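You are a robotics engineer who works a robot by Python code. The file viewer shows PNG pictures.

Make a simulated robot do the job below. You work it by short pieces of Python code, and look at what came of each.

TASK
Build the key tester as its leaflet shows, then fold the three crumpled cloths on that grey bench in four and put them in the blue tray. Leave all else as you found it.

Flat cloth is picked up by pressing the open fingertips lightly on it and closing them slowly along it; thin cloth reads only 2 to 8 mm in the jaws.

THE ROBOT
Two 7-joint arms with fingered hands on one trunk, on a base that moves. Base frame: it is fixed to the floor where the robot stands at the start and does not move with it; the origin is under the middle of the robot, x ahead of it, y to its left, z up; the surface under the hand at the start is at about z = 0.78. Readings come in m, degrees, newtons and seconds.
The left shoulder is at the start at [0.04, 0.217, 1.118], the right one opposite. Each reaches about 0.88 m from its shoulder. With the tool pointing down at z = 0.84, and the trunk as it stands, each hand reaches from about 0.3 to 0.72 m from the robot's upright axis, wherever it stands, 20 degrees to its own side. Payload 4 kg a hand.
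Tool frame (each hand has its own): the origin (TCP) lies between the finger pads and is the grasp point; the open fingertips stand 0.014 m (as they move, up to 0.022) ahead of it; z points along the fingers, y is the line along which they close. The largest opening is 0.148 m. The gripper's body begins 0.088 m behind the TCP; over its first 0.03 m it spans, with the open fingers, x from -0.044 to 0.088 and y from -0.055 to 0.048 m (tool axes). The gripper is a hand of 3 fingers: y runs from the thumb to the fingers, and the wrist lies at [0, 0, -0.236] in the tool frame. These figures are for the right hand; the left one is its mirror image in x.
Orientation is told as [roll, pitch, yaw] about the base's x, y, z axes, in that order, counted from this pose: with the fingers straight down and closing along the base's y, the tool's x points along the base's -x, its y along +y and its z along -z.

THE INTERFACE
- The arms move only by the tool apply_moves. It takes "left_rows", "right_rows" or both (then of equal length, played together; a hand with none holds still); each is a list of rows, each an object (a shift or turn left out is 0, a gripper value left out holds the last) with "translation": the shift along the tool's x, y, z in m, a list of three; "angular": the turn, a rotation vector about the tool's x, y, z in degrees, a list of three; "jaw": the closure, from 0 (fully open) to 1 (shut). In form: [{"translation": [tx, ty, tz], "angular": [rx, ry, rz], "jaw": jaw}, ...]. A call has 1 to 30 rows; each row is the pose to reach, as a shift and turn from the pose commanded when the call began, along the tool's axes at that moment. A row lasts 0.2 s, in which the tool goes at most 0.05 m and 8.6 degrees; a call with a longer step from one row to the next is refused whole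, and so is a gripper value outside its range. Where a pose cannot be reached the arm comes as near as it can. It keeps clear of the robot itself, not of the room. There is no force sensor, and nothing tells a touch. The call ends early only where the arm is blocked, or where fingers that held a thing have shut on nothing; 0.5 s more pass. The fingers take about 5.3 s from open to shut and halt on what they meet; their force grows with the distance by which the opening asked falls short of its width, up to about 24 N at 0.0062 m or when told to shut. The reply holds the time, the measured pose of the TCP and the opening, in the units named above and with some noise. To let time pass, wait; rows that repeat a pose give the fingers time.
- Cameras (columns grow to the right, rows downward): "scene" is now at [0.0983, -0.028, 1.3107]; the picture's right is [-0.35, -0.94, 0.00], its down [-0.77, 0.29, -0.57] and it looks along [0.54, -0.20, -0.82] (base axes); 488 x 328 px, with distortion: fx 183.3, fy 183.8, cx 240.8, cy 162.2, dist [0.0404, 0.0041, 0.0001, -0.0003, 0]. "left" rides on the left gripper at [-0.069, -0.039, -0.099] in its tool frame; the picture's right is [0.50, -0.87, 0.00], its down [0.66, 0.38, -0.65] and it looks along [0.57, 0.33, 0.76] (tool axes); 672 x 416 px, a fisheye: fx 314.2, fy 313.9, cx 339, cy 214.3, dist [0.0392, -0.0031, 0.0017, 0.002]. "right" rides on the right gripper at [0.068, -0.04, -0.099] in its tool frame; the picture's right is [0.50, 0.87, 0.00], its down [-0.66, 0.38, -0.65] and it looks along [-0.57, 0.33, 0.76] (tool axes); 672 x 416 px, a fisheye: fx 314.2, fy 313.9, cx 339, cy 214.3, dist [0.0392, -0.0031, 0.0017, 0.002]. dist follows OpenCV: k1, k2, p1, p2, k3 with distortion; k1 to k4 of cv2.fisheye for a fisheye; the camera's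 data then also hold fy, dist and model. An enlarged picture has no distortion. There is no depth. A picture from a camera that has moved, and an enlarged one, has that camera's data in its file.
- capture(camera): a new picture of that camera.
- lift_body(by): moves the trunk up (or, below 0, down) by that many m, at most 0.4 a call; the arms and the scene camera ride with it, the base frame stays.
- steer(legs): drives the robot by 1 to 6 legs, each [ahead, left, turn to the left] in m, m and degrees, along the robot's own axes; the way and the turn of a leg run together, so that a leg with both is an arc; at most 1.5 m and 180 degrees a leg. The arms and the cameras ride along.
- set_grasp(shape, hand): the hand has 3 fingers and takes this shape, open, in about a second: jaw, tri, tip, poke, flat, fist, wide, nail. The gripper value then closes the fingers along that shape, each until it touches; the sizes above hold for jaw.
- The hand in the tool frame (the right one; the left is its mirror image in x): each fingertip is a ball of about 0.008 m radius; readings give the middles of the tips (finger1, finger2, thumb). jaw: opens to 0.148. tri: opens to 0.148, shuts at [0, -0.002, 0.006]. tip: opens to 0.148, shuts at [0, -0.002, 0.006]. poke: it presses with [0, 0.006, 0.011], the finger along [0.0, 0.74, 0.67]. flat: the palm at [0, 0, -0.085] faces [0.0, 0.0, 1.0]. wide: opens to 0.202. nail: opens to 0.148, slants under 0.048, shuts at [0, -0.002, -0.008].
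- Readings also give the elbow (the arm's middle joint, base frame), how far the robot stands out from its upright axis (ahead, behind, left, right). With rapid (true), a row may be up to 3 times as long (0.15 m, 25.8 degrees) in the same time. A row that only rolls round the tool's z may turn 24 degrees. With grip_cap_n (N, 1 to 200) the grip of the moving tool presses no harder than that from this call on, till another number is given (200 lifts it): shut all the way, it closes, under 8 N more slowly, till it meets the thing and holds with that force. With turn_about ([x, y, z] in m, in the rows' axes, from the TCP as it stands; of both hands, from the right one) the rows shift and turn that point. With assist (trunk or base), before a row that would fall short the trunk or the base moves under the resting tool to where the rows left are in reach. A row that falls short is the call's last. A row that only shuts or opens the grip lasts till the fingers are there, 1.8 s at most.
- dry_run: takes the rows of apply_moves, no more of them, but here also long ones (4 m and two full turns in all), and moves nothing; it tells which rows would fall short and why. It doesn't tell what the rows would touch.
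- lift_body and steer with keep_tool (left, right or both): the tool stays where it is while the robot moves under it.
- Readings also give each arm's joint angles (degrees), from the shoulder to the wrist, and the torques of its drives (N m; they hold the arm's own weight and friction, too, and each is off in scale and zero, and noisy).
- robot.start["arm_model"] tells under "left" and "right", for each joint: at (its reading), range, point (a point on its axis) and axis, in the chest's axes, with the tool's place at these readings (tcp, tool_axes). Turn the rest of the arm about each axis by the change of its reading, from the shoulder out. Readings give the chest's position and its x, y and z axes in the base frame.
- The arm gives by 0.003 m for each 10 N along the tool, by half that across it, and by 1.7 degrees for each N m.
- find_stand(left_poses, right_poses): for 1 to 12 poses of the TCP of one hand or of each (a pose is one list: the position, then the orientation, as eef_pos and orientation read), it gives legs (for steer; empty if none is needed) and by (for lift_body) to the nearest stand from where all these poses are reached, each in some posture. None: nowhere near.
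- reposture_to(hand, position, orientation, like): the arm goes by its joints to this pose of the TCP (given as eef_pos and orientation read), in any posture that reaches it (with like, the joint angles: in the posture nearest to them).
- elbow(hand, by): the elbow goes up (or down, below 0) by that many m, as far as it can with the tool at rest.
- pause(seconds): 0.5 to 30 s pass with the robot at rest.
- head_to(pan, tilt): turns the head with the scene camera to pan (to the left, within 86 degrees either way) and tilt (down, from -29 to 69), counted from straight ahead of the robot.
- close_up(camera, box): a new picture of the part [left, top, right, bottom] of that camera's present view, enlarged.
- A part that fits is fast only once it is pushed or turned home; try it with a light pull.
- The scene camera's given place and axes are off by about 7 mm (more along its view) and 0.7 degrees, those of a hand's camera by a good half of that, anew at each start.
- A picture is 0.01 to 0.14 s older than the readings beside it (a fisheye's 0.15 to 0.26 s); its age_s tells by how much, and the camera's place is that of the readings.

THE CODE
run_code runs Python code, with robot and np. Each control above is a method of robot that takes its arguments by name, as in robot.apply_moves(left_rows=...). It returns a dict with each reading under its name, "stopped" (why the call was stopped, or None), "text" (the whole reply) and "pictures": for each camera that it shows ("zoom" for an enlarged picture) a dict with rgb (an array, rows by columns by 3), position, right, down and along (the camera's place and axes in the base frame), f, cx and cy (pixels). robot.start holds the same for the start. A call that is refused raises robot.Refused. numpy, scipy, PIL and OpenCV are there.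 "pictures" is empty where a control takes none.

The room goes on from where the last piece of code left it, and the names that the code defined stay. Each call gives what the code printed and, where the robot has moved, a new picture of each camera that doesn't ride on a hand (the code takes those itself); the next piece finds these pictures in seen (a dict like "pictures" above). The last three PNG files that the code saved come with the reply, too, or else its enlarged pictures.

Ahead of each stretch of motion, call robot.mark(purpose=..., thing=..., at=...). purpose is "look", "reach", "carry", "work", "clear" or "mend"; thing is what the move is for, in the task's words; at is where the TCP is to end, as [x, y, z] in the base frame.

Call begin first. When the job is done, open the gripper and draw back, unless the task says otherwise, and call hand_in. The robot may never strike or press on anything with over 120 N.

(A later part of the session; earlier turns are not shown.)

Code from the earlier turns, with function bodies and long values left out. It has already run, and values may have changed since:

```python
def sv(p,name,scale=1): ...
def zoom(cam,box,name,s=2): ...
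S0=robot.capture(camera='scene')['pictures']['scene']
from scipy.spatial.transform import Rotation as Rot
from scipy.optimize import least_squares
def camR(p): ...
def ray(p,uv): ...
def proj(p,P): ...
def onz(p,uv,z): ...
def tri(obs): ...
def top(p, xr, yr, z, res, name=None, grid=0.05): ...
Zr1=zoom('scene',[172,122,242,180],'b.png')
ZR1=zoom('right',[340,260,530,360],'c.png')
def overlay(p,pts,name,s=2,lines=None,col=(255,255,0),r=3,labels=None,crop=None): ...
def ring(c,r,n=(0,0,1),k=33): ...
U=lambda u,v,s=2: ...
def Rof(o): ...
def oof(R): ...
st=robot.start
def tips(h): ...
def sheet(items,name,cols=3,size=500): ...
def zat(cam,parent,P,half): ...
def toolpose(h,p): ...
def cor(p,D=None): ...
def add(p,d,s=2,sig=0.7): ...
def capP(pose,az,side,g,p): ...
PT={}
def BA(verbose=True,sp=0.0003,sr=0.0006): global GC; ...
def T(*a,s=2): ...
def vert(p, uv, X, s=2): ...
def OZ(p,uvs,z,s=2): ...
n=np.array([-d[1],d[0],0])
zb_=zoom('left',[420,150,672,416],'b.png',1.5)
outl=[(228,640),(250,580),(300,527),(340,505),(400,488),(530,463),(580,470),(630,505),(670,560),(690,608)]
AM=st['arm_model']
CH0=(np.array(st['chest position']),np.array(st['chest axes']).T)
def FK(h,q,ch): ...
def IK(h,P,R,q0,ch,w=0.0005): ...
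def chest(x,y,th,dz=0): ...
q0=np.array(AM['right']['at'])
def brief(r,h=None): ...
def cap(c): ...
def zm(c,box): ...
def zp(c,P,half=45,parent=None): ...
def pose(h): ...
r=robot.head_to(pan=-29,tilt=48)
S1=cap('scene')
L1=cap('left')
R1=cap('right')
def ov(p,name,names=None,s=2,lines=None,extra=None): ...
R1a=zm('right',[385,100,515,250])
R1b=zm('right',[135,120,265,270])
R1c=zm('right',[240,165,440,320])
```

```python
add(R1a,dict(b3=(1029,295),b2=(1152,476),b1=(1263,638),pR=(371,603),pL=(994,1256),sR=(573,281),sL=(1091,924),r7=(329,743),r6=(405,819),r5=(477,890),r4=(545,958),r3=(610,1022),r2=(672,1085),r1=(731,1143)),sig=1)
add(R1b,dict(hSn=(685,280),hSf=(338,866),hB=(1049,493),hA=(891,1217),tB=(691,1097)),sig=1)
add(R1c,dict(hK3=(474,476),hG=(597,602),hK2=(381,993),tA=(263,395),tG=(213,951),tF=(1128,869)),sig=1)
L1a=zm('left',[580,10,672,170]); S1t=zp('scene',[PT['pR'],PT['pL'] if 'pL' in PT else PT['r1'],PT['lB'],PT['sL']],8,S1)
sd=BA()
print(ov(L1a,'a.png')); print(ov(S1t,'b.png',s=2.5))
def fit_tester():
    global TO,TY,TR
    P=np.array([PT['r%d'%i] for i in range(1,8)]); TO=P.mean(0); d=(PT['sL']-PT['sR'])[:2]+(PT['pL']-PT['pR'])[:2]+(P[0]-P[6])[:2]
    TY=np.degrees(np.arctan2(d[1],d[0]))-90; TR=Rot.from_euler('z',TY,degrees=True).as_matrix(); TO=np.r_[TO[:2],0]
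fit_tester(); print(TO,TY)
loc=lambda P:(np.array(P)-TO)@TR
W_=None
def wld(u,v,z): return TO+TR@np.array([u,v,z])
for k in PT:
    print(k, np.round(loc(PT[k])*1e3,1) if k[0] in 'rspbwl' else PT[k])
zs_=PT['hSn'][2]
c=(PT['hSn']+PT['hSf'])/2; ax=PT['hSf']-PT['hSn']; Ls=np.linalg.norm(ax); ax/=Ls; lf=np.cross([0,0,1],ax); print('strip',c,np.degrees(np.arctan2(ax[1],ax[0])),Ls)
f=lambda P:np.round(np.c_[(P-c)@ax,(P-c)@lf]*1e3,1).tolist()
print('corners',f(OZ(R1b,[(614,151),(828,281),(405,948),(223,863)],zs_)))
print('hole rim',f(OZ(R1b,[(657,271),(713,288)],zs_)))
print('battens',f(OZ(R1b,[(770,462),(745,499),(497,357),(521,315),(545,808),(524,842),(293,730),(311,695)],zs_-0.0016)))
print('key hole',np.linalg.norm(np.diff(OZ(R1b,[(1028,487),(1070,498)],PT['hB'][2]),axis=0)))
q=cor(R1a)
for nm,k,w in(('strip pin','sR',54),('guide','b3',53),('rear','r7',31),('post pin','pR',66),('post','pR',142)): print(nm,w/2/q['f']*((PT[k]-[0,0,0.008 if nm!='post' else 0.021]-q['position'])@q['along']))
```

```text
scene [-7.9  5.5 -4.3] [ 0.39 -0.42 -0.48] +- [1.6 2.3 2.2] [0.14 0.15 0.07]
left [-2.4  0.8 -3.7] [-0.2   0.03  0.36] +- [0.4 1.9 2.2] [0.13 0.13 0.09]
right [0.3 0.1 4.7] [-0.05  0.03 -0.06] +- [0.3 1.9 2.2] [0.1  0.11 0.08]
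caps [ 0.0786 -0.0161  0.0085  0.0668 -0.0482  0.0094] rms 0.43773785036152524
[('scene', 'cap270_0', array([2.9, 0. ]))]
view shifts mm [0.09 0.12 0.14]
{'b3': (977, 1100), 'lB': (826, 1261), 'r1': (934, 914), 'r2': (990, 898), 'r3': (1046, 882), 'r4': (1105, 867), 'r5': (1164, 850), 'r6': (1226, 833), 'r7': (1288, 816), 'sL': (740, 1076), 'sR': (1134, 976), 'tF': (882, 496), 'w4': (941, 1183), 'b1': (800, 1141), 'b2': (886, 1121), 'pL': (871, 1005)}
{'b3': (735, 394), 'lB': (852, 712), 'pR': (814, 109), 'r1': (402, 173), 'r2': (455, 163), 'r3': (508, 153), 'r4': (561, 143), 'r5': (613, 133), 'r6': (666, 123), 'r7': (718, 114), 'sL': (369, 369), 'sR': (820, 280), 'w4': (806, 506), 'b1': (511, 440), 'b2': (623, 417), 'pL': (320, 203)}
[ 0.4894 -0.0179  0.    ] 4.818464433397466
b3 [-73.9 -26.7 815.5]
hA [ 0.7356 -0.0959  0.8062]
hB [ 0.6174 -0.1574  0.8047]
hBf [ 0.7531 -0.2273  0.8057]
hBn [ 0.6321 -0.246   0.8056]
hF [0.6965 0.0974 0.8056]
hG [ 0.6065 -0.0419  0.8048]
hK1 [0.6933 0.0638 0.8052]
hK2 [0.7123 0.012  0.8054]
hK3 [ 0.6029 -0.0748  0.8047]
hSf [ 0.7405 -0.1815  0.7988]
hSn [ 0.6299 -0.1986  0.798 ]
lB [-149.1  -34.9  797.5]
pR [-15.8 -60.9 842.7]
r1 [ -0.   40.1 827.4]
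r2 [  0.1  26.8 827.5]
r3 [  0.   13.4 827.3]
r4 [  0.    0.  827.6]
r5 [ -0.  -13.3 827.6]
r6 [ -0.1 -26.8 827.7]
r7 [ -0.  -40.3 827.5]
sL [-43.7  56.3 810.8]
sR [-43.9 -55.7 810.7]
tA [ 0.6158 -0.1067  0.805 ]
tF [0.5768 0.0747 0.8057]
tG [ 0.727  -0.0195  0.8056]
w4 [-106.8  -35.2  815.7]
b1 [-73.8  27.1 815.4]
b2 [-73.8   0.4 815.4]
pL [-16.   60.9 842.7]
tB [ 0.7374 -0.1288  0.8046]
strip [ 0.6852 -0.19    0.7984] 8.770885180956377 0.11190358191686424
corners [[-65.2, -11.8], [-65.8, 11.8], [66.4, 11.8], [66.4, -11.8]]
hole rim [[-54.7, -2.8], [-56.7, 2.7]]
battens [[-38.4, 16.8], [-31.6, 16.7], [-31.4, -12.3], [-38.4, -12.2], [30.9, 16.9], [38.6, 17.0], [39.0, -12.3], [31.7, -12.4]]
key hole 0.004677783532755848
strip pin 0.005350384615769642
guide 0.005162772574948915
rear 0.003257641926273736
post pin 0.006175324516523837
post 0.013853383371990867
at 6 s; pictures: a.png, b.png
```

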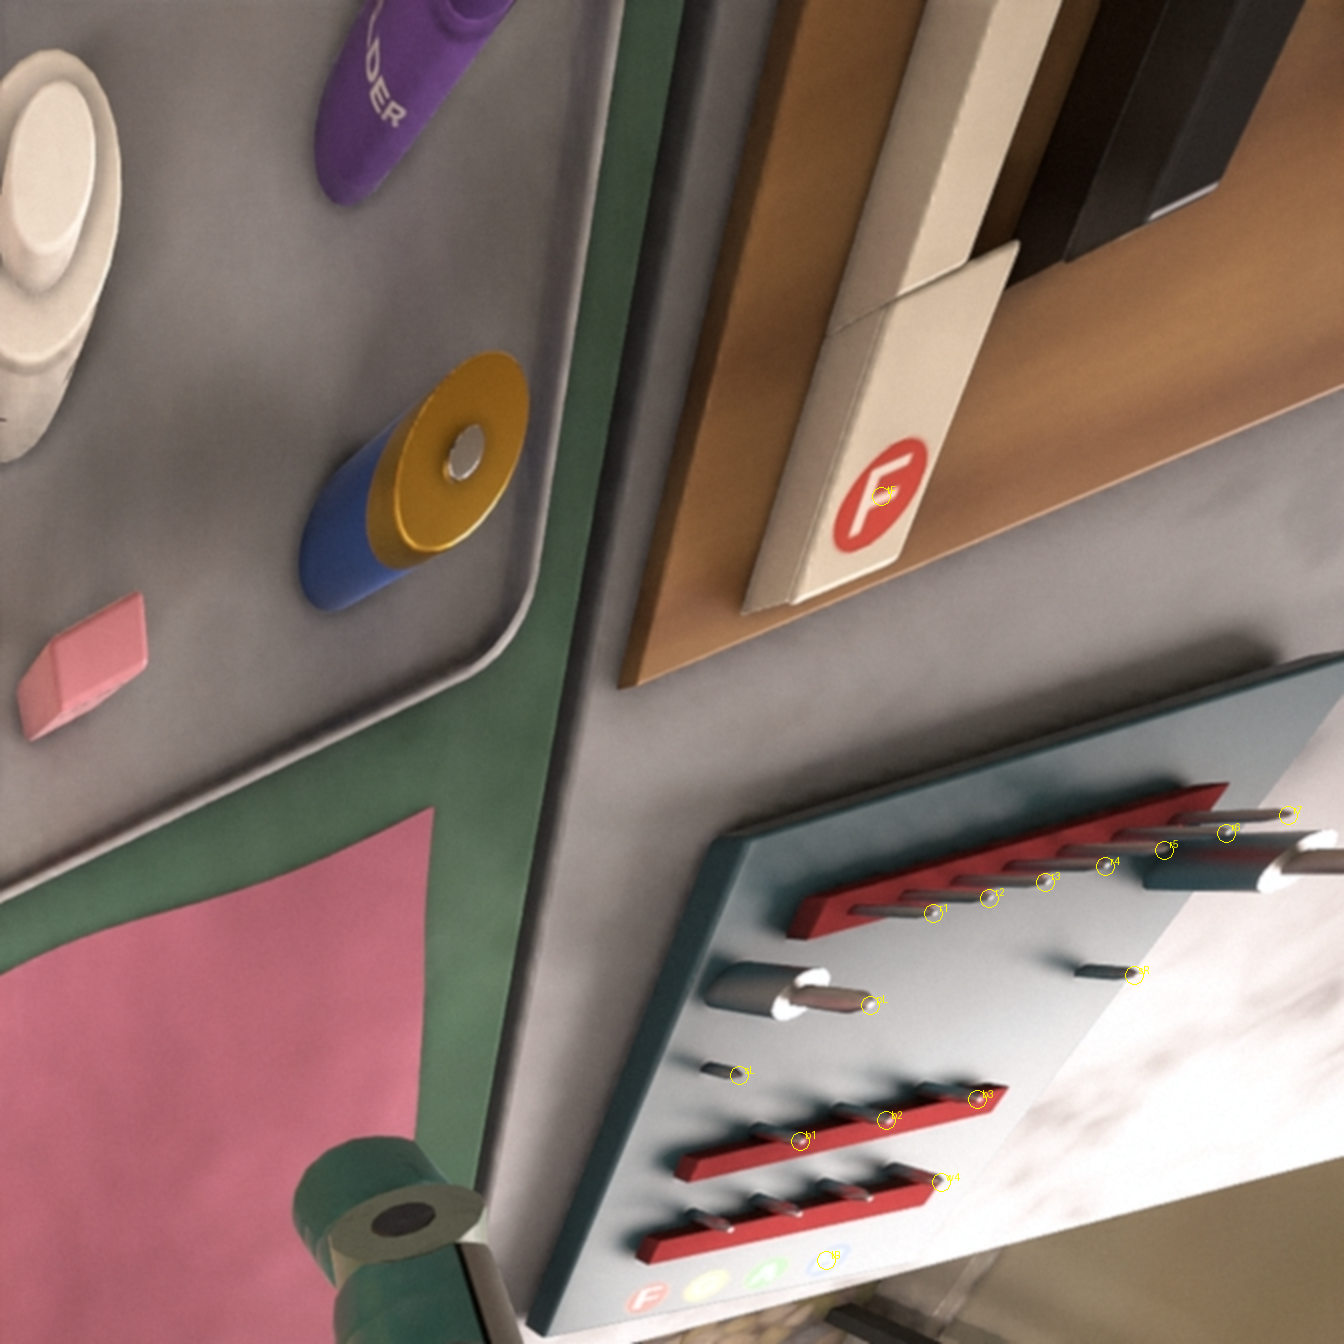

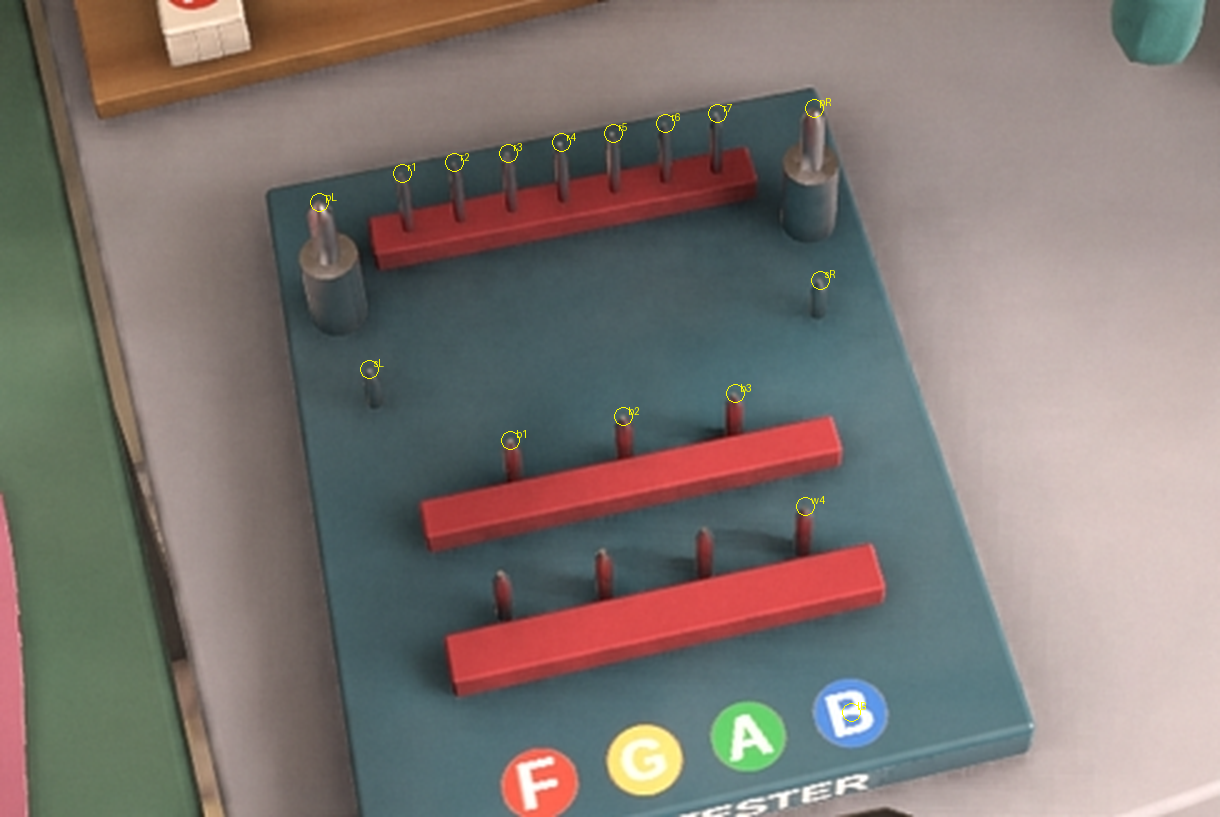

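```python
add(L1a,dict(r1=(936,912),r2=(991,896),r3=(1047,880),r4=(1106,865),r5=(1164,848),r6=(1226,831),pL=(872,1003),sL=(741,1075),sR=(1134,974),b1=(801,1139),b2=(887,1119),b3=(978,1098),w1=(731,1229),w2=(799,1213),w3=(870,1197),w4=(942,1181),tF=(881,495)),sig=1)
sd=BA(False); fit_tester(); print(TO,TY,[np.round(loc(PT[k])*1e3,1) for k in('w1','w2','w3','w4')])
zk=0.8050
print('B in strip frame',f(OZ(R1b,[(1031,403),(760,941),(683,920),(592,1113)],zk)))
def keyframe(hole,p,e1,e2,z):
    # e1,e2: pixel pairs (rear, front) on the two top edges
    a=OZ(p,e1,z); b=OZ(p,e2,z); d=(a[0]-a[1])+(b[0]-b[1]); d/=np.linalg.norm(d); l=np.cross([0,0,1],d)
    g=lambda P:np.round(np.c_[(P-PT[hole])@d,(P-PT[hole])@l]*1e3,1).tolist()
    print(hole,'yaw',round(np.degrees(np.arctan2(d[1],d[0])),2),g(a),g(b)); return np.degrees(np.arctan2(d[1],d[0])),g
KY={}
KY['B'],g=keyframe('hB',R1b,[(1031,403),(760,941)],[(1133,453),(845,988)],PT['hB'][2]); print(g(OZ(R1b,[(683,920),(592,1113),(742,1174)],zk)),g(PT['tB'][None]))
KY['G'],g=keyframe('hG',R1c,[(608,553),(271,848)],[(663,583),(323,876)],PT['hG'][2]); print(g(OZ(R1c,[(255,842),(352,888),(132,955),(224,997)],zk)),g(PT['tG'][None]))
KY['A'],g=keyframe('hA',R1b,[(822,1227),(1198,860)],[(893,1264),(1271,908)],PT['hA'][2]); print(g(OZ(R1c,[(90,467),(203,540),(260,298),(377,377)],zk)),g(PT['tA'][None]))
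for z in(0.814,0.815):
    KY['K3'],g=keyframe('hK3',R1c,[(331,593),(110,774)],[(384,626),(162,806)],z)
    KY['K2'],g=keyframe('hK2',R1c,[(437,969),(648,809)],[(480,989),(696,836)],z)
KY['K1'],g=keyframe('hK1',ZR1,[(722,830),(877,721)],[(754,838),(913,727)],0.8148)
KY['F'],g=keyframe('hF',Zr1,[(242,246),(286,436)],[(274,240),(321,428)],PT['hF'][2]); print(g(PT['tF'][None]))
print(g(OZ(R1c,[(964,911),(1142,802),(1218,852),(1035,966)],zk)))
print('key bottoms',vert(R1b,(1067,336),OZ(R1b,[(1031,403)],PT['hB'][2])[0]),vert(R1c,(611,488),OZ(R1c,[(608,553)],PT['hG'][2])[0]))
print('K top',T((R1c,648,809),(ZR1,668,701),(Zr1,562,338)))
print('rail tops',vert(R1a,(287,632),PT['r7']),vert(L1a,(856,910),PT['r1']),'base',vert(L1a,(706,1068),PT['sL']),vert(L1a,(1079,970),PT['sR']))
```

```text
[ 0.4894 -0.018   0.    ] 4.805092178723626 [array([-106.8,   35.5,  816.3]), array([-106.7,   12. ,  815.9]), array([-106.6,  -11.6,  815.9]), array([-106.8,  -35.1,  815.7])]
B in strip frame [[-71.3, 35.4], [25.8, 47.2], [28.7, 37.9], [73.1, 43.2]]
hB yaw -164.25 [[9.9, 6.0], [-88.0, 6.1]] [[10.1, -5.9], [-90.3, -6.0]]
[[-89.5, 15.7], [-134.1, 15.8], [-135.3, -5.7]] [[-123.3, 5.0]]
hG yaw -170.63 [[9.5, 5.4], [-89.1, 5.9]] [[10.1, -5.7], [-89.8, -6.2]]
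[[-89.3, 9.2], [-89.2, -12.3], [-134.7, 8.7], [-135.2, -12.7]] [[-122.5, -2.4]]
hA yaw 5.92 [[9.6, -6.6], [-89.7, -6.4]] [[10.1, 5.2], [-89.2, 5.1]]
[[-90.3, -9.5], [-89.6, 12.1], [-134.6, -9.5], [-134.8, 11.7]] [[-120.3, 1.6]]
hK3 yaw -174.71 [[-27.9, 4.8], [-88.7, 5.1]] [[-27.8, -5.9], [-89.6, -6.2]]
hK2 yaw 8.43 [[-24.1, -3.3], [-86.3, -3.8]] [[-24.3, 6.9], [-86.3, 7.5]]
hK3 yaw -174.71 [[-27.0, 5.3], [-87.6, 5.6]] [[-26.9, -5.3], [-88.4, -5.6]]
hK2 yaw 8.43 [[-25.3, -4.1], [-87.2, -4.6]] [[-25.5, 6.1], [-87.2, 6.6]]
hK1 yaw 8.28 [[-26.0, -5.2], [-86.8, -4.9]] [[-25.3, 5.4], [-87.7, 5.2]]
hF yaw 8.44 [[10.1, 5.7], [-90.5, 5.8]] [[9.4, -5.8], [-90.8, -5.9]]
[[-121.7, -4.8]]
[[-91.8, -17.7], [-135.3, -17.0], [-135.3, 4.9], [-88.8, 6.0]]
key bottoms 0.7895144967303157 0.7889264863165277
K top (array([ 0.6254, -0.0058,  0.8154]), array([0.8, 0.4, 0.6]))
rail tops 0.8060245965505362 0.8058571438454709 base 0.7977048246388274 0.7967558623500327
at 6 s; pictures: none, as the robot has not moved
```

```python
YAW={'left':19.7,'right':19.6}; JAW={'left':0.,'right':0.}
NS=np.array([0.9833,0.1818,0])
def shelf_d(P):
    s=P@NS; t=P@np.array([-0.1818,0.9833,0])
    ds=max(0,0.672-s); dz=max(0,1.10-P[2]); dt=max(0,t-(-0.012),(-0.49)-t)
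    return np.sqrt(ds*ds+dz*dz+dt*dt)
def cur(h):
    t,R=pose(h); o=oof(R); o[2]+=360*np.round((YAW[h]-o[2])/360); return t,R,o
def jw(op): return float(np.clip(1-op/0.148,0,1))
def WP(p=None,yaw=None,op=None,v=0.16,rp=None,T=0,w=38): return dict(p=p,yaw=yaw,op=op,v=v,rp=rp,T=T,w=w)
def plan(h,wps,sm=0.4,start=None):
    t,R,o=start or cur(h); X=[np.r_[t,o,JAW[h]]]; ts=[0]
    for w in wps:
        x=X[-1].copy()
        if w['p'] is not None: x[:3]=w['p']
        if w['yaw'] is not None: x[5]=w['yaw']; x[3:5]=0
        if w['rp'] is not None: x[3:5]=w['rp']
        if w['op'] is not None: x[6]=jw(w['op'])
        d=x-X[-1]; ts.append(ts[-1]+max(np.linalg.norm(d[:3])/w['v'],np.linalg.norm(d[3:6])/w['w'],abs(d[6])*5.3,w['T'],1e-3)); X.append(x)
    return np.array(ts),np.array(X),(t,R),sm
def sample(pl,N=None):
    ts,X,(t,R),sm=pl; Ttot=ts[-1]+sm; n=int(np.ceil(Ttot/0.2-1e-6)); N=N or n; out=[]
    for k in range(1,N+1):
        tt=min(k,n)/n*Ttot-np.linspace(0,sm,15); out.append([np.interp(tt,ts,X[:,j]).mean() for j in range(7)])
    return np.array(out)
def rows_of(S,t,R):
    return [dict(translation=(R.T@(s[:3]-t)).tolist(),angular=np.degrees(Rot.from_matrix(R.T@Rof(s[3:6])).as_rotvec()).tolist(),jaw=float(np.clip(s[6],0,1))) for s in S]
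def go(right=None,left=None,sm=0.4,dry=False,minshelf=0.05,quiet=False,**kw):
    P={h:plan(h,w,sm) for h,w in(('left',left),('right',right)) if w}
    N=max(len(sample(p)) for p in P.values()); S={h:sample(p,N) for h,p in P.items()}
    for h in S:
        d=min(shelf_d(s[:3]-0.236*Rof(s[3:6])[:,2]) for s in S[h])
        if not quiet or d<minshelf: print(h,'rows',N,'shelf',round(d,3))
        assert d>=minshelf
    base={h:P[h][2] for h in P}; nch=int(np.ceil(N/30)); edges=np.linspace(0,N,nch+1).round().astype(int)
    if dry:
        idx=np.unique(np.linspace(0,N-1,min(N,30)).round().astype(int))
        r=robot.dry_run(**{h+'_rows':rows_of(S[h][idx],*base[h]) for h in S}); print(r['text']); return r
    for a,b in zip(edges[:-1],edges[1:]):
        r=robot.apply_moves(**{h+'_rows':rows_of(S[h][a:b],*base[h]) for h in S},**kw)
        for h in S: base[h]=(S[h][b-1,:3],Rof(S[h][b-1,3:6])); YAW[h]=S[h][b-1,5]; JAW[h]=S[h][b-1,6]
        if r['stopped']: break
    brief(r,list(S)[0] if len(S)==1 else None)
    for h in S:
        t,R,o=cur(h); print(h,'err mm',np.round((t-base[h][0])*1e3,1),'deg',np.round(o-S[h][b-1,3:6],2),'tips',r[h+'_fingertips'])
    return r
cS=(PT['hSn']+PT['hSf'])/2; axS=PT['hSf']-PT['hSn']; axS[2]=0; axS/=np.linalg.norm(axS); lfS=np.cross([0,0,1],axS); yS=np.degrees(np.arctan2(axS[1],axS[0]))
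GS=cS-0.012*axS+0.0105*lfS; GS[2]=0.835
w=[WP(GS-0.03*axS+[0,0,0.02],yS,0.062,v=0.08),WP(GS,yS,0.048,v=0.05)]
go(right=w,dry=True)
robot.mark(purpose='reach',thing='green contact strip',at=GS.tolist())
r=go(right=w)
R2=cap('right'); sv(R2,'a.png',2)
```

```text
right rows 22 shelf 0.053
every row is in reach
right fingertips at the last pose, as now bent (base frame): [[0.594, -0.151, 0.83], [0.734, -0.129, 0.83], [0.683, -0.261, 0.83]]
right rows 22 shelf 0.053
t=10.6 stopped=None
 right [0.6711, -0.1812, 0.8345] [-0.2, 0.2, 9.0] open 0.0479 q [78.7, 48.8, -77.7, 72.0, -134.6, 111.3, 86.7]
right joints allow a turn about the tool's z of: [100.0, -270.0]
right err mm [-0.4 -0.2 -0.4] deg [-0.22  0.17  0.23] tips [[0.0269, 0.0159, 0.0065], [-0.0282, 0.0159, 0.0056], [0.0003, -0.0321, 0.0057]]
at 11 s; pictures: scene, a.png
```

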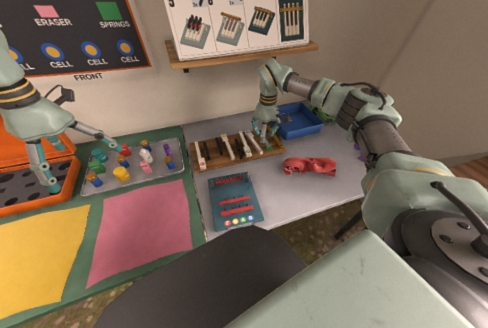

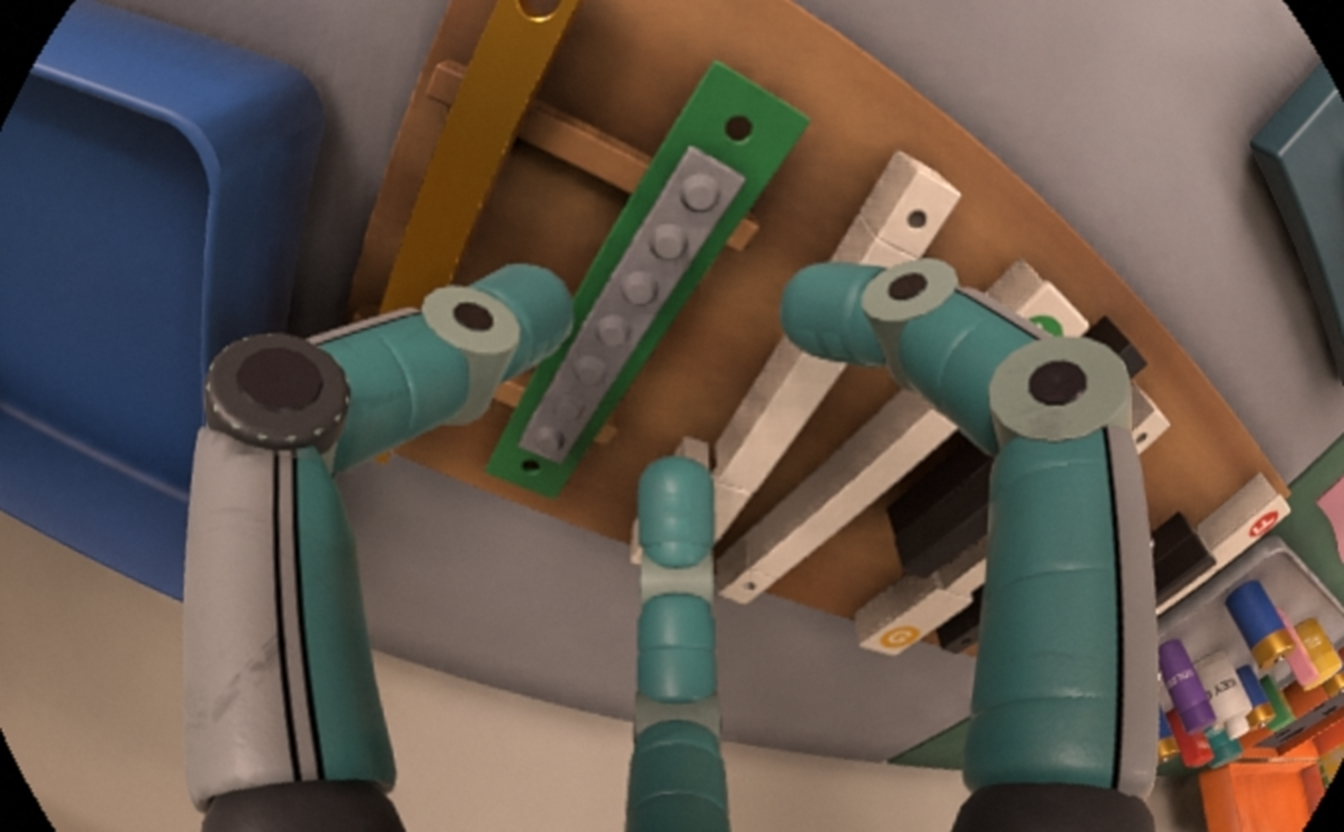

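```python
def tipsW(h,p,rr=None):
    t,R=toolpose(h,p)
    if rr is None: L=np.array(LR[h+'_fingertips'])
    else:
        s=1 if h=='right' else -1; L=np.array([[s*.866*rr,.5*rr,.006],[-s*.866*rr,.5*rr,.006],[0,-rr,.006]])
    return t+L@R.T
R2a=zm('right',[330,0,490,135]); R2b=zm('right',[220,120,460,330])
ball=lambda p,Ts:[ring(T_,0.008,T_-cor(p)['position']) for T_ in Ts]
print(ov(R2a,'a.png',s=1.5)); print(ov(R2b,'b.png',lines=ball(R2b,tipsW('right',R2,0.032))))
S2=zp('scene',tipsW('right',R2,0.032),22); ov(S2,'c.png',s=2.5,lines=ball(S2,tipsW('right',R2,0.032)))
```

```text
{'hB': (699, 825), 'hSn': (215, 585)}
{'hA': (862, 1026), 'hB': (1331, 33), 'hSf': (283, 711), 'tG': (1277, 1188), 'tB': (658, 922)}
at 11 s; pictures: a.png, b.png, c.png
```

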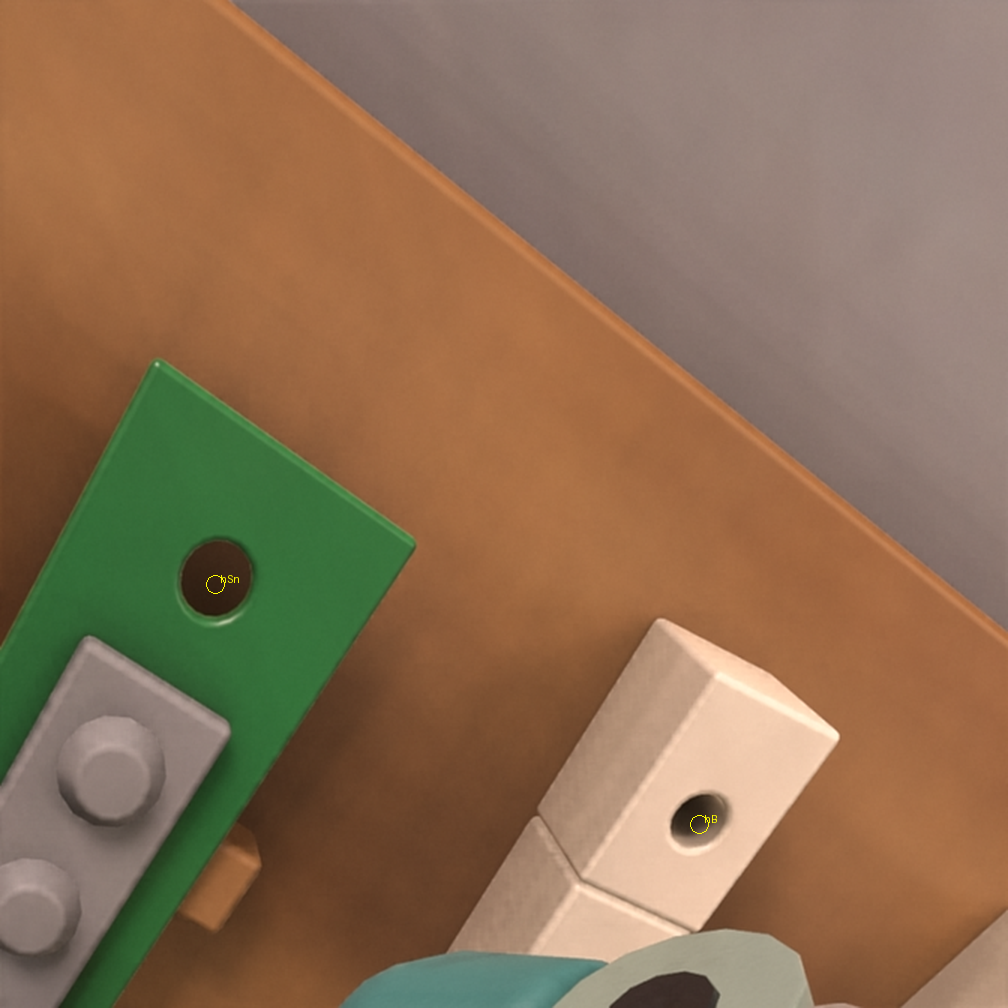

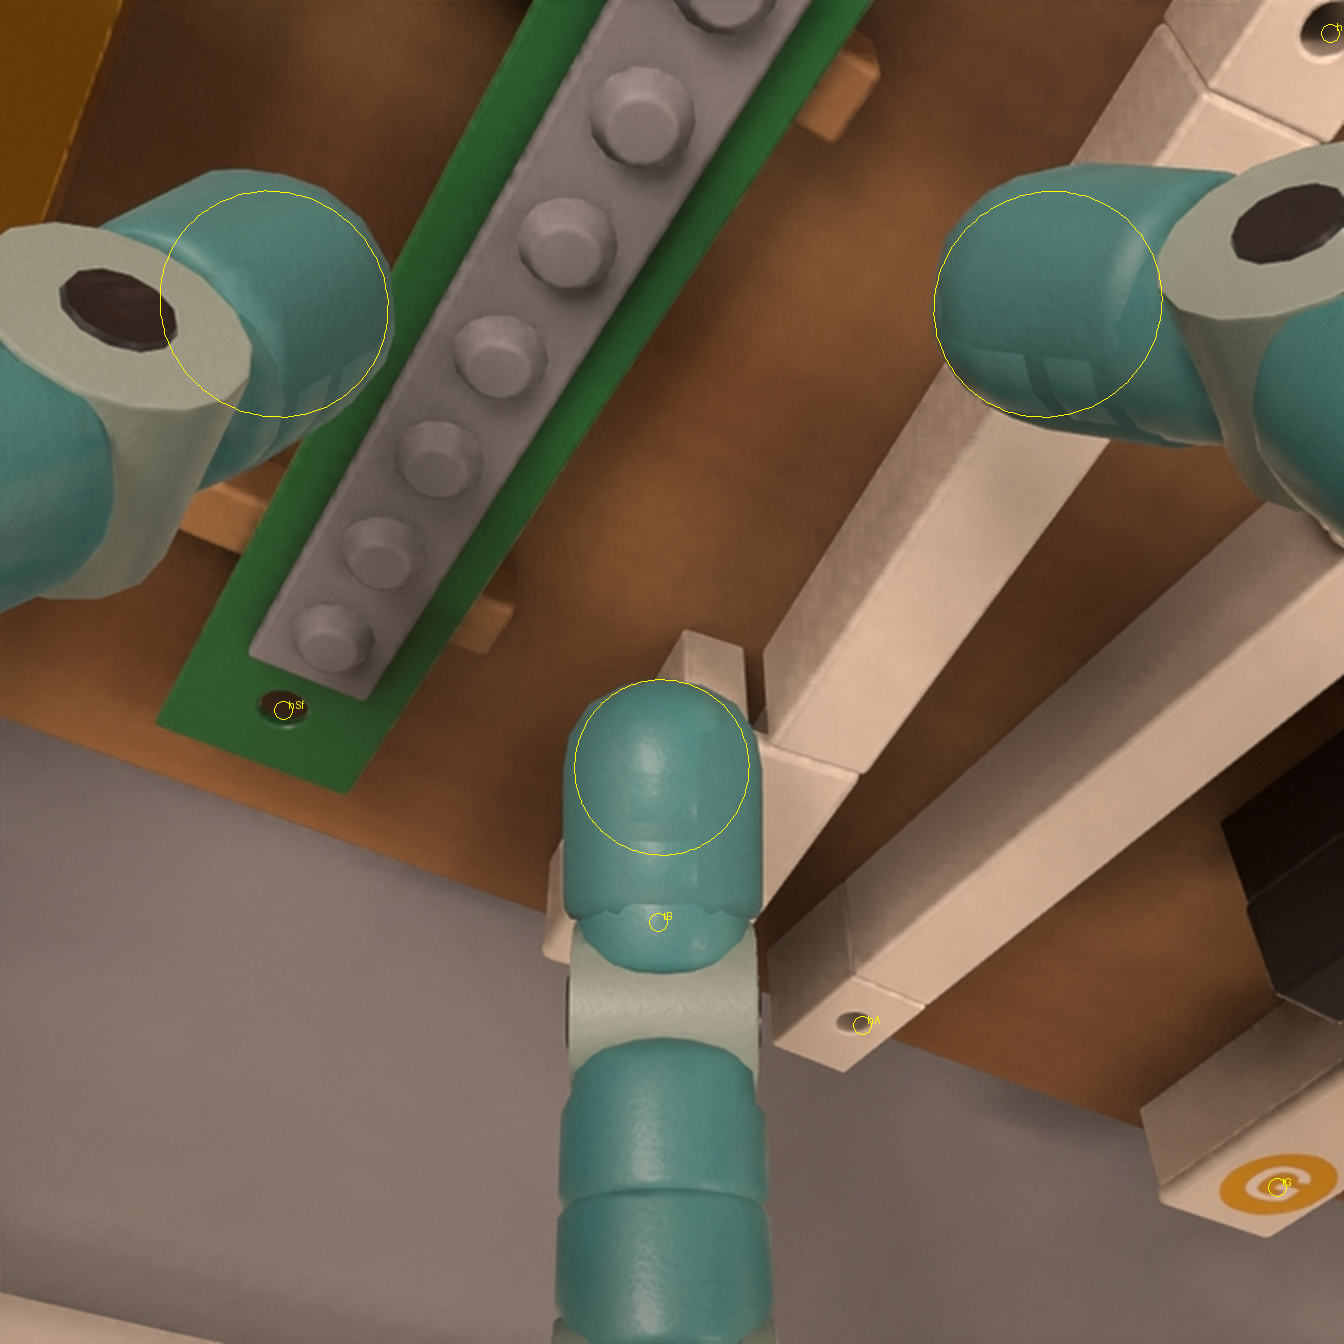

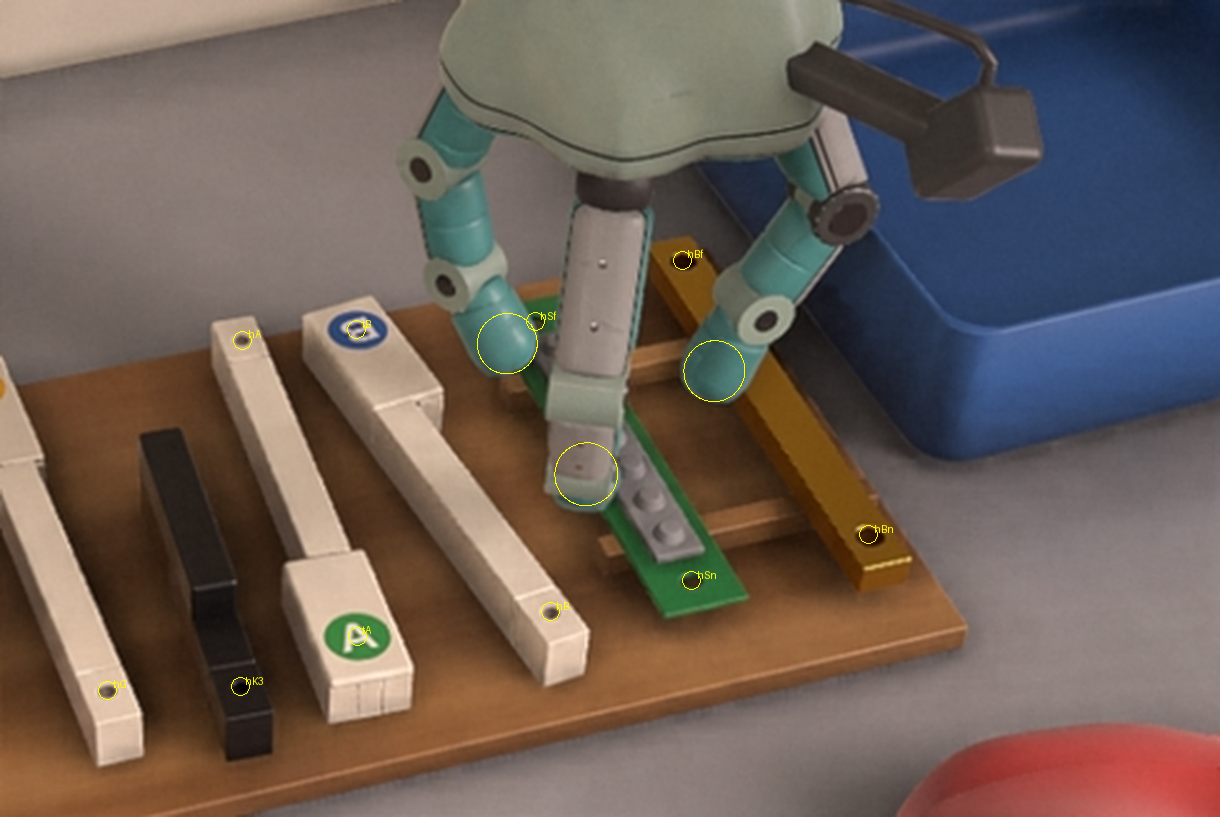

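```python
add(R2a,dict(hSn=(216,583),hB=(701,823)),s=1.5,sig=1.5); add(R2b,dict(hSf=(283,710),hA=(854,1024),tG=(1278,1184)),sig=1)
add(S2,dict(hA=(242,340),hB=(550,612),hSn=(691,580),hBn=(868,535),hBf=(682,260),tA=(357,636),tB=(357,330)),s=2.5,sig=0.7)
sd=BA(); fit_tester(); print(TO,TY)
for k in('hSn','hSf','hB','hA','hBn','hBf','hG','r4'): print(k,PT[k])
def capRZ(p,h,az,uv,s,w=0.0085):
    t,R=toolpose(h,p); q=cor(p); a=np.radians(az); e=R@[np.cos(a),np.sin(a),0]; nn=R@[-np.sin(a),np.cos(a),0]
    if (q['position']-t)@nn<0: nn=-nn
    d=ray(q,U(uv[0],uv[1],s))[0]; X=q['position']+d*((t+w*nn-q['position'])@nn)/(d@nn); return (X-t)@e,(X-t)@R[:,2]
print(capRZ(R2b,'right',270,(118,309),2),capRZ(R2b,'right',30,(1290,223),2),capRZ(R2,'right',30,(1057,382),2,0.0094))
FK_={0.082:(0.0786,-0.0161,0.0668,-0.0482),0.032:capRZ(R2b,'right',270,(118,309),2)+capRZ(R2,'right',30,(1057,382),2,0.0094)}
def fingers(P,yaw,rr,h='right',R=None):
    ks=sorted(FK_); A=np.array([FK_[k] for k in ks])
    g=[np.interp(rr,ks,A[:,j]) if rr>=ks[0] else A[0,j]+(A[1,j]-A[0,j])*(rr-ks[0])/(ks[1]-ks[0]) for j in range(4)]
    R=Rof([0,0,yaw]) if R is None else R; out=[]
    for az in(30,150,270):
        e=np.array([np.cos(np.radians(az)),np.sin(np.radians(az)),0]); z=np.array([0,0,1.])
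        a,b,c_=rr*e+0.006*z,g[0]*e+g[1]*z,g[2]*e+g[3]*z
        out.append(P+np.vstack([np.linspace(a,b,12),np.linspace(b,c_,8)])@R.T)
    return np.array(out)
RAD=np.r_[np.linspace(0.0083,0.0092,4),[0.0092]*8,[0.010]*8]
def boxd(F,o,yaw,xr,yr,zr):
    L=(F-np.r_[o[:2],0])@Rot.from_euler('z',yaw,degrees=True).as_matrix(); lo=np.array([xr[0],yr[0],zr[0]]); hi=np.array([xr[1],yr[1],zr[1]])
    return np.round((np.linalg.norm(np.maximum(0,np.maximum(lo-L,L-hi)),axis=-1)-RAD).min(1)*1e3,1)
def pind(F,P,rad):
    top=P[2]-rad*1.3; d=np.linalg.norm(np.concatenate([F[...,:2]-P[:2],np.maximum(0,F[...,2:]-top)],-1),axis=-1)-rad-RAD; return np.round(d.min(1)*1e3,1)
cS=(PT['hSn']+PT['hSf'])/2; axS=PT['hSf']-PT['hSn']; axS[2]=0; axS/=np.linalg.norm(axS); lfS=np.cross([0,0,1],axS); yS=np.degrees(np.arctan2(axS[1],axS[0])); print(cS,yS)
for sh,off,rr in((-0.0134,0.0105,0.032),(-0.0134,0.010,0.032),(-0.0134,0.0105,0.027)):
    G=cS+sh*axS+off*lfS; G[2]=cS[2]-0.0008+0.006; F=fingers(G,yS,rr)
    print(sh,off,rr,'B',boxd(F,PT['hB'],KY['B'],(-0.09,0.01),(-0.006,0.006),(0,0.805)),boxd(F,PT['hB'],KY['B'],(-0.135,-0.09),(-0.006,0.016),(0,0.805)),'batten',boxd(F,cS,yS,(-0.039,-0.031),(-0.07,0.017),(0,0.797)),'strip',boxd(F,cS,yS,(-0.066,0.066),(-0.012,0.012),(0.797,0.7985)),'brass',boxd(F,cS,yS,(-0.07,0.07),(-0.055,-0.040),(0.797,0.8055)))
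for rr in(0.0275,0.0295):
    G=wld(-0.0438+0.006,0.0134,0.811); F=fingers(G,TY+90,rr); print([pind(F,PT[k],0.0024) for k in('b1','b2','b3')])
```

```text
scene [-7.7  5.1 -4.3] [ 0.34 -0.43 -0.48] +- [1.4 2.1 2.2] [0.1  0.12 0.06]
left [-2.4  0.9 -3.5] [-0.18  0.03  0.39] +- [0.3 1.9 2.2] [0.11 0.09 0.07]
right [0.3 0.1 4.8] [-0.03  0.04 -0.04] +- [0.2 1.9 2.2] [0.07 0.08 0.07]
caps [ 0.0785 -0.016   0.0085  0.0667 -0.0482  0.0095] rms 0.43369185078286565
[('scene', 'cap270_0', array([2.8, 0.1]))]
view shifts mm [0.12 0.11 0.12 0.17 0.04]
[ 0.4894 -0.018   0.    ] 4.805334522289073
hSn [ 0.6298 -0.1985  0.7979]
hSf [ 0.7405 -0.1815  0.7985]
hB [ 0.6172 -0.1574  0.8046]
hA [ 0.7364 -0.0958  0.8055]
hBn [ 0.6322 -0.246   0.8053]
hBf [ 0.7532 -0.2273  0.8054]
hG [ 0.6065 -0.0419  0.8046]
r4 [ 0.4894 -0.018   0.8275]
(np.float64(0.040869322259175556), np.float64(-0.01456273761597194)) (np.float64(0.047231866229641206), np.float64(-0.010239505196873598)) (np.float64(0.057048136321726735), np.float64(-0.042644411739458536))
[ 0.6851 -0.19    0.7982] 8.765152356341957
-0.0134 0.0105 0.032 B [ 1.   8.5 55.2] [62.8  4.9 64.5] batten [ 1.4 38.   9.1] strip [6.2 6.2 1.2] brass [58.2 58.2  4.6]
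-0.0134 0.01 0.032 B [ 1.5  9.  55.7] [62.9  5.2 64.9] batten [ 1.  37.9  9.1] strip [5.7 5.7 1.7] brass [57.7 57.7  4.1]
-0.0134 0.0105 0.027 B [ 3.5 10.2 50.3] [59.   8.5 60.5] batten [-1.3 33.3  9.1] strip [ 3.7  3.7 -3.8] brass [55.7 55.7  8.2]
[array([32.9, 12.7, 54.3]), array([13.1, 32.3, 54.1]), array([10.6, 57. , 64.4])]
[array([33.9, 12.8, 56.2]), array([13.2, 33.3, 56. ]), array([ 9.6, 58.3, 66.1])]
at 11 s; pictures: none, as the robot has not moved
```

```python
FKf={0.082:(0.0786,-0.0161,0.0668,-0.0482),0.032:(0.0472,-0.0102,0.0570,-0.0426)}
FKt={0.082:(0.0786,-0.0161,0.0668,-0.0482),0.032:(0.0409,-0.0146,0.0570,-0.0426)}
def fingers(P,yaw,rr,R=None):
    R=Rof([0,0,yaw]) if R is None else R; out=[]
    for az in(30,150,270):
        D=FKt if az==270 else FKf; ks=sorted(D); A=np.array([D[k] for k in ks])
        g=[np.interp(rr,ks,A[:,j]) if rr>=ks[0] else A[0,j]+(A[1,j]-A[0,j])*(rr-ks[0])/(ks[1]-ks[0]) for j in range(4)]
        e=np.array([np.cos(np.radians(az)),np.sin(np.radians(az)),0]); z=np.array([0,0,1.])
        a,b,c_=rr*e+0.006*z,g[0]*e+g[1]*z,g[2]*e+g[3]*z
        out.append(P+np.vstack([np.linspace(a,b,12),np.linspace(b,c_,8)])@R.T)
    return np.array(out)
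for sh,off,rr in((-0.0134,0.0098,0.032),(-0.011,0.0098,0.032),(-0.011,0.0125,0.027),(0.011,0.0098,0.032),(0.011,0.0125,0.027)):
    G=cS+sh*axS+off*lfS; G[2]=cS[2]-0.0005+0.006; F=fingers(G,yS,rr)
    print(sh,off,rr,'B',boxd(F,PT['hB'],KY['B'],(-0.09,0.01),(-0.006,0.006),(0,0.805)),boxd(F,PT['hB'],KY['B'],(-0.135,-0.09),(-0.006,0.016),(0,0.805)),'batten',boxd(F,cS,yS,(-0.039,-0.031),(-0.07,0.017),(0,0.797)),boxd(F,cS,yS,(0.031,0.039),(-0.07,0.017),(0,0.797)),'strip',boxd(F,cS,yS,(-0.066,0.066),(-0.012,0.012),(0.797,0.7985)))
for sh in(0.009,0.011,0.0134):
  for rr in(0.0272,0.0295):
    G=wld(-0.0438-0.0068,sh,0.811); F=fingers(G,TY+90,rr); print(sh,rr,[pind(F,PT[k],0.0024)[:2] for k in('b1','b2','b3')],boxd(F,TO,TY,(-0.088,-0.078),(-0.05,0.05),(0,0.8055)))
```

```text
-0.0134 0.0098 0.032 B [-1.3  6.6 55.9] [62.9 -0.1 65.1] batten [ 0.8 37.9  9.2] [64.4  8.6 35.6] strip [5.5 5.5 1.9]
-0.011 0.0098 0.032 B [-1.   6.8 56.2] [60.6 -1.  63.7] batten [ 0.5 40.2 11.6] [62.   6.9 33.3] strip [5.5 5.5 1.9]
-0.011 0.0125 0.027 B [-1.7  5.3 48.6] [56.3 -0.9 57.5] batten [ 0.7 36.  11.6] [57.7  9.8 33.3] strip [ 5.7  5.7 -5.8]
0.011 0.0098 0.032 B [ 1.3 15.2 58.9] [39.   0.4 54.2] batten [ 6.9 62.  33.3] [40.2  0.5 11.6] strip [5.5 5.5 1.9]
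0.011 0.0125 0.027 B [ 0.4 12.7 51.2] [34.8 -0.8 46.9] batten [ 9.8 57.7 33.3] [36.   0.7 11.6] strip [ 5.7  5.7 -5.8]
0.009 0.0272 [array([32. ,  0.1]), array([ 7. , 22.9]), array([-6.1, 49.3])] [ 2.7  2.7 46.3]
0.009 0.0295 [array([33.8,  0.6]), array([ 8.2, 24.5]), array([-7.1, 51.1])] [ 1.9  1.9 48.6]
0.011 0.0272 [array([30.1,  1.5]), array([ 5.4, 24.8]), array([-5.3, 51.3])] [ 2.7  2.7 46.3]
0.011 0.0295 [array([31.8,  2. ]), array([ 6.4, 26.4]), array([-6.3, 53.1])] [ 1.9  1.9 48.6]
0.0134 0.0272 [array([27.8,  3.1]), array([ 3.5, 27.1]), array([-4.1, 53.7])] [ 2.7  2.7 46.3]
0.0134 0.0295 [array([29.4,  3.9]), array([ 4.4, 28.8]), array([-5. , 55.5])] [ 1.9  1.9 48.6]
at 11 s; pictures: none, as the robot has not moved
```

```python
def pind(F,P,rad,tl=0.0045):
    hs=np.array([0,0.25,0.5,0.75,1,1.5,2,3,4])*tl; rs=np.interp(hs,[0,tl],[rad*0.3,rad])
    dh=np.linalg.norm(F[...,:2]-P[:2],axis=-1)[...,None]-rs; dz=F[...,2:]-(P[2]-hs)
    return np.round((np.hypot(np.maximum(dh,0),dz).min(-1)-RAD).min(1)*1e3,1)
for zt in(0.813,0.8145):
  for sh in(0.0,0.014,0.016,0.018,0.020):
    o=[]
    for rr in(0.0272,0.029):
        G=wld(-0.0438-0.0068,sh,zt); F=fingers(G,TY+90,rr); o.append([float(pind(F,PT[k],0.0024).min()) for k in('b1','b2','b3')])
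    print(zt,sh,o)
for sh,off,rr in((-0.017,0.0092,0.0318),(-0.017,0.0115,0.027),(0.017,0.0092,0.0318),(0.017,0.0115,0.027)):
    G=cS+sh*axS+off*lfS; G[2]=cS[2]-0.0002+0.006; F=fingers(G,yS,rr)
    print(sh,off,rr,'B',boxd(F,PT['hB'],KY['B'],(-0.09,0.01),(-0.006,0.006),(0,0.805)),boxd(F,PT['hB'],KY['B'],(-0.135,-0.09),(-0.006,0.016),(0,0.805)),'batten',boxd(F,cS,yS,(-0.039,-0.031),(-0.07,0.017),(0,0.797)),boxd(F,cS,yS,(0.031,0.039),(-0.07,0.017),(0,0.797)),'strip',boxd(F,cS,yS,(-0.066,0.066),(-0.012,0.012),(0.797,0.7985)))
```

```text
0.813 0.0 [[-4.5, 14.4, -4.4], [-4.8, 15.5, -4.7]]
0.813 0.014 [[3.5, 3.1, -2.6], [4.2, 3.7, -3.3]]
0.813 0.016 [[5.0, 1.7, -1.9], [5.8, 2.2, -2.1]]
0.813 0.018 [[6.7, 0.4, -0.8], [7.5, 0.8, -1.2]]
0.813 0.02 [[8.4, -0.8, 0.6], [9.3, -0.6, -0.0]]
0.8145 0.0 [[-3.9, 14.4, -3.9], [-4.4, 15.5, -4.3]]
0.8145 0.014 [[3.5, 3.1, -1.5], [4.1, 3.7, -2.2]]
0.8145 0.016 [[5.0, 1.7, -0.5], [5.8, 2.2, -1.0]]
0.8145 0.018 [[6.7, 0.5, 0.4], [7.5, 0.8, 0.1]]
0.8145 0.02 [[8.4, -0.9, 1.6], [9.3, -0.5, 1.1]]
-0.017 0.0092 0.0318 B [-0.9  6.9 55.9] [66.4  1.7 67.6] batten [ 1.6 34.   5.7] [67.7 11.1 39.3] strip [4.8 4.8 2.3]
-0.017 0.0115 0.027 B [-1.3  5.7 48.8] [62.3  2.4 62.1] batten [-0.1 29.9  5.7] [63.5 13.7 39.2] strip [ 4.7  4.7 -4.8]
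0.017 0.0092 0.0318 B [ 2.5 19.5 60. ] [33.3  1.8 53.1] batten [11.1 67.7 39.3] [34.   1.6  5.7] strip [4.8 4.8 2.3]
0.017 0.0115 0.027 B [ 1.7 16.9 53. ] [29.4  0.8 46.2] batten [13.7 63.5 39.2] [29.9 -0.1  5.7] strip [ 4.7  4.7 -4.8]
at 11 s; pictures: none, as the robot has not moved
```

```python
def grip(h,cap_n=8,shift=(0,0,0),n=3):
    t,R=pose(h); row=dict(translation=(R.T@np.array(shift,float)).tolist(),jaw=1.0)
    r=robot.apply_moves(**{h+'_rows':[row]*n},grip_cap_n=cap_n); JAW[h]=1.0; brief(r,h); print('tips',r[h+'_fingertips']); return r
G=cS+0.0178*axS+0.0095*lfS; G[2]=0.8042
robot.mark(purpose='reach',thing='green contact strip',at=G.tolist())
go(right=[WP(G+[0,0,0.011],yS,v=0.06),WP(G,yS,v=0.03)],minshelf=0.046,sm=0.3)
R3=cap('right'); sv(R3,'a.png',2)
```

```text
right rows 7 shelf 0.049
t=12.6 stopped=None
 right [0.7022, -0.1777, 0.8042] [0.1, -0.1, 8.6] open 0.0479 q [76.7, 43.2, -77.2, 59.0, -133.8, 106.2, 82.2]
right joints allow a turn about the tool's z of: [100.0, -260.0]
right err mm [ 1.2 -0.1  0.1] deg [ 0.12 -0.2  -0.14] tips [[0.0283, 0.0163, 0.0057], [-0.0282, 0.0159, 0.0056], [0.0003, -0.0321, 0.0057]]
at 13 s; pictures: scene, a.png
```

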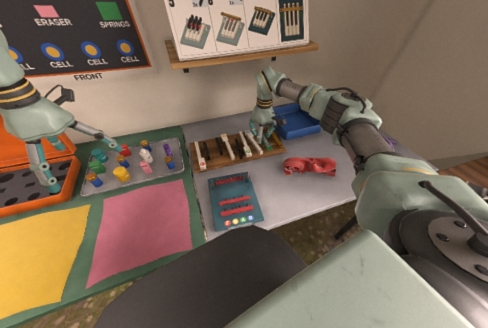

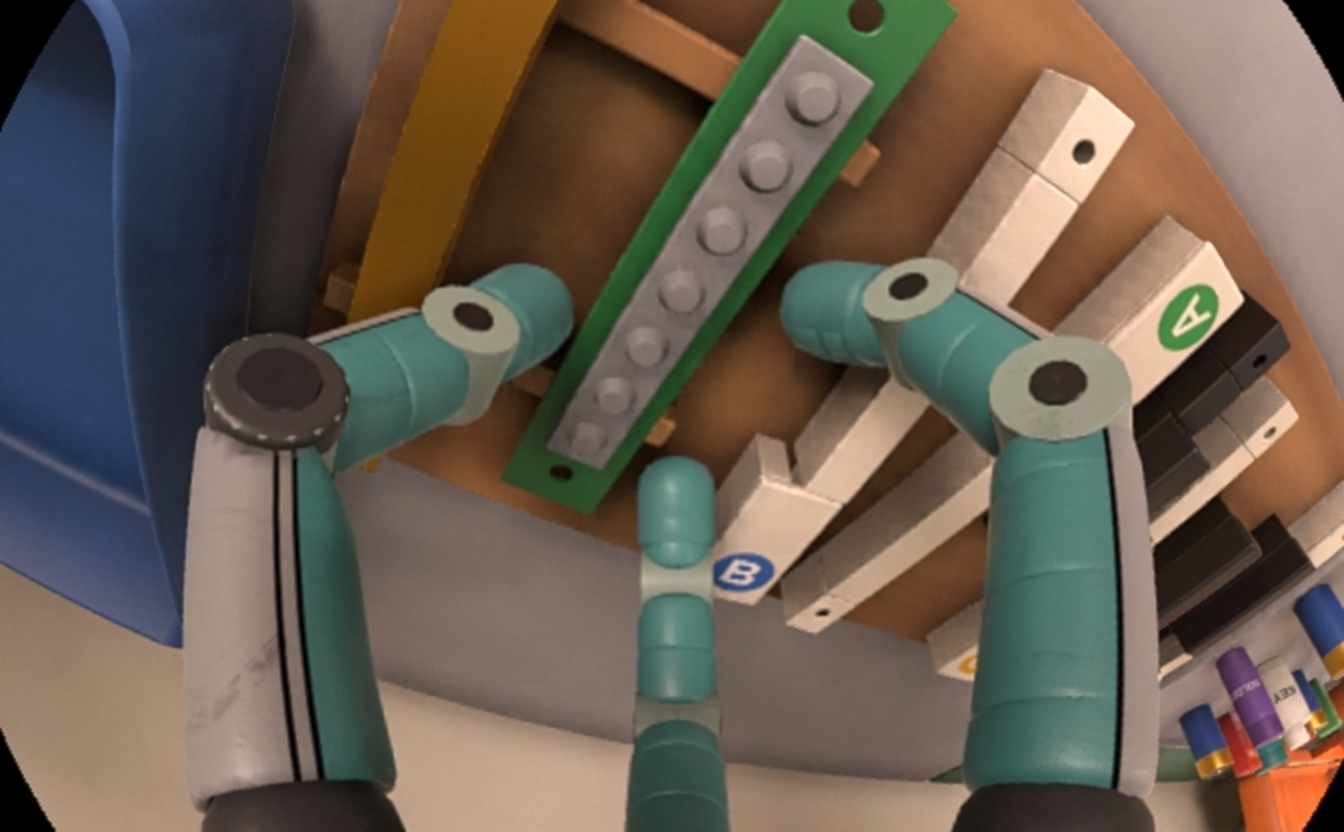

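```python
robot.mark(purpose='reach',thing='green contact strip',at=(G+0.0025*lfS).tolist())
r=grip('right',8,shift=0.0027*lfS-0.001*axS,n=4)
R4=cap('right'); R4a=zm('right',[370,0,500,90]); R4b=zm('right',[230,120,430,300]); sv(R4,'a.png',1.5); ov(R4a,'b.png',s=1.5); ov(R4b,'c.png',s=1.5,lines=ball(R4b,tipsW('right',R4)))
```

```text
t=14.9 stopped=None
 right [0.6992, -0.1747, 0.8071] [0.1, -0.1, 8.6] open 0.0268 q [76.9, 43.5, -77.3, 60.4, -134.0, 106.7, 83.1]
right joints allow a turn about the tool's z of: [100.0, -260.0]
tips [[0.012, 0.0092, 0.0027], [-0.0075, 0.008, 0.004], [0.0, -0.0257, 0.0056]]
at 15 s; pictures: scene, a.png, b.png, c.png
```

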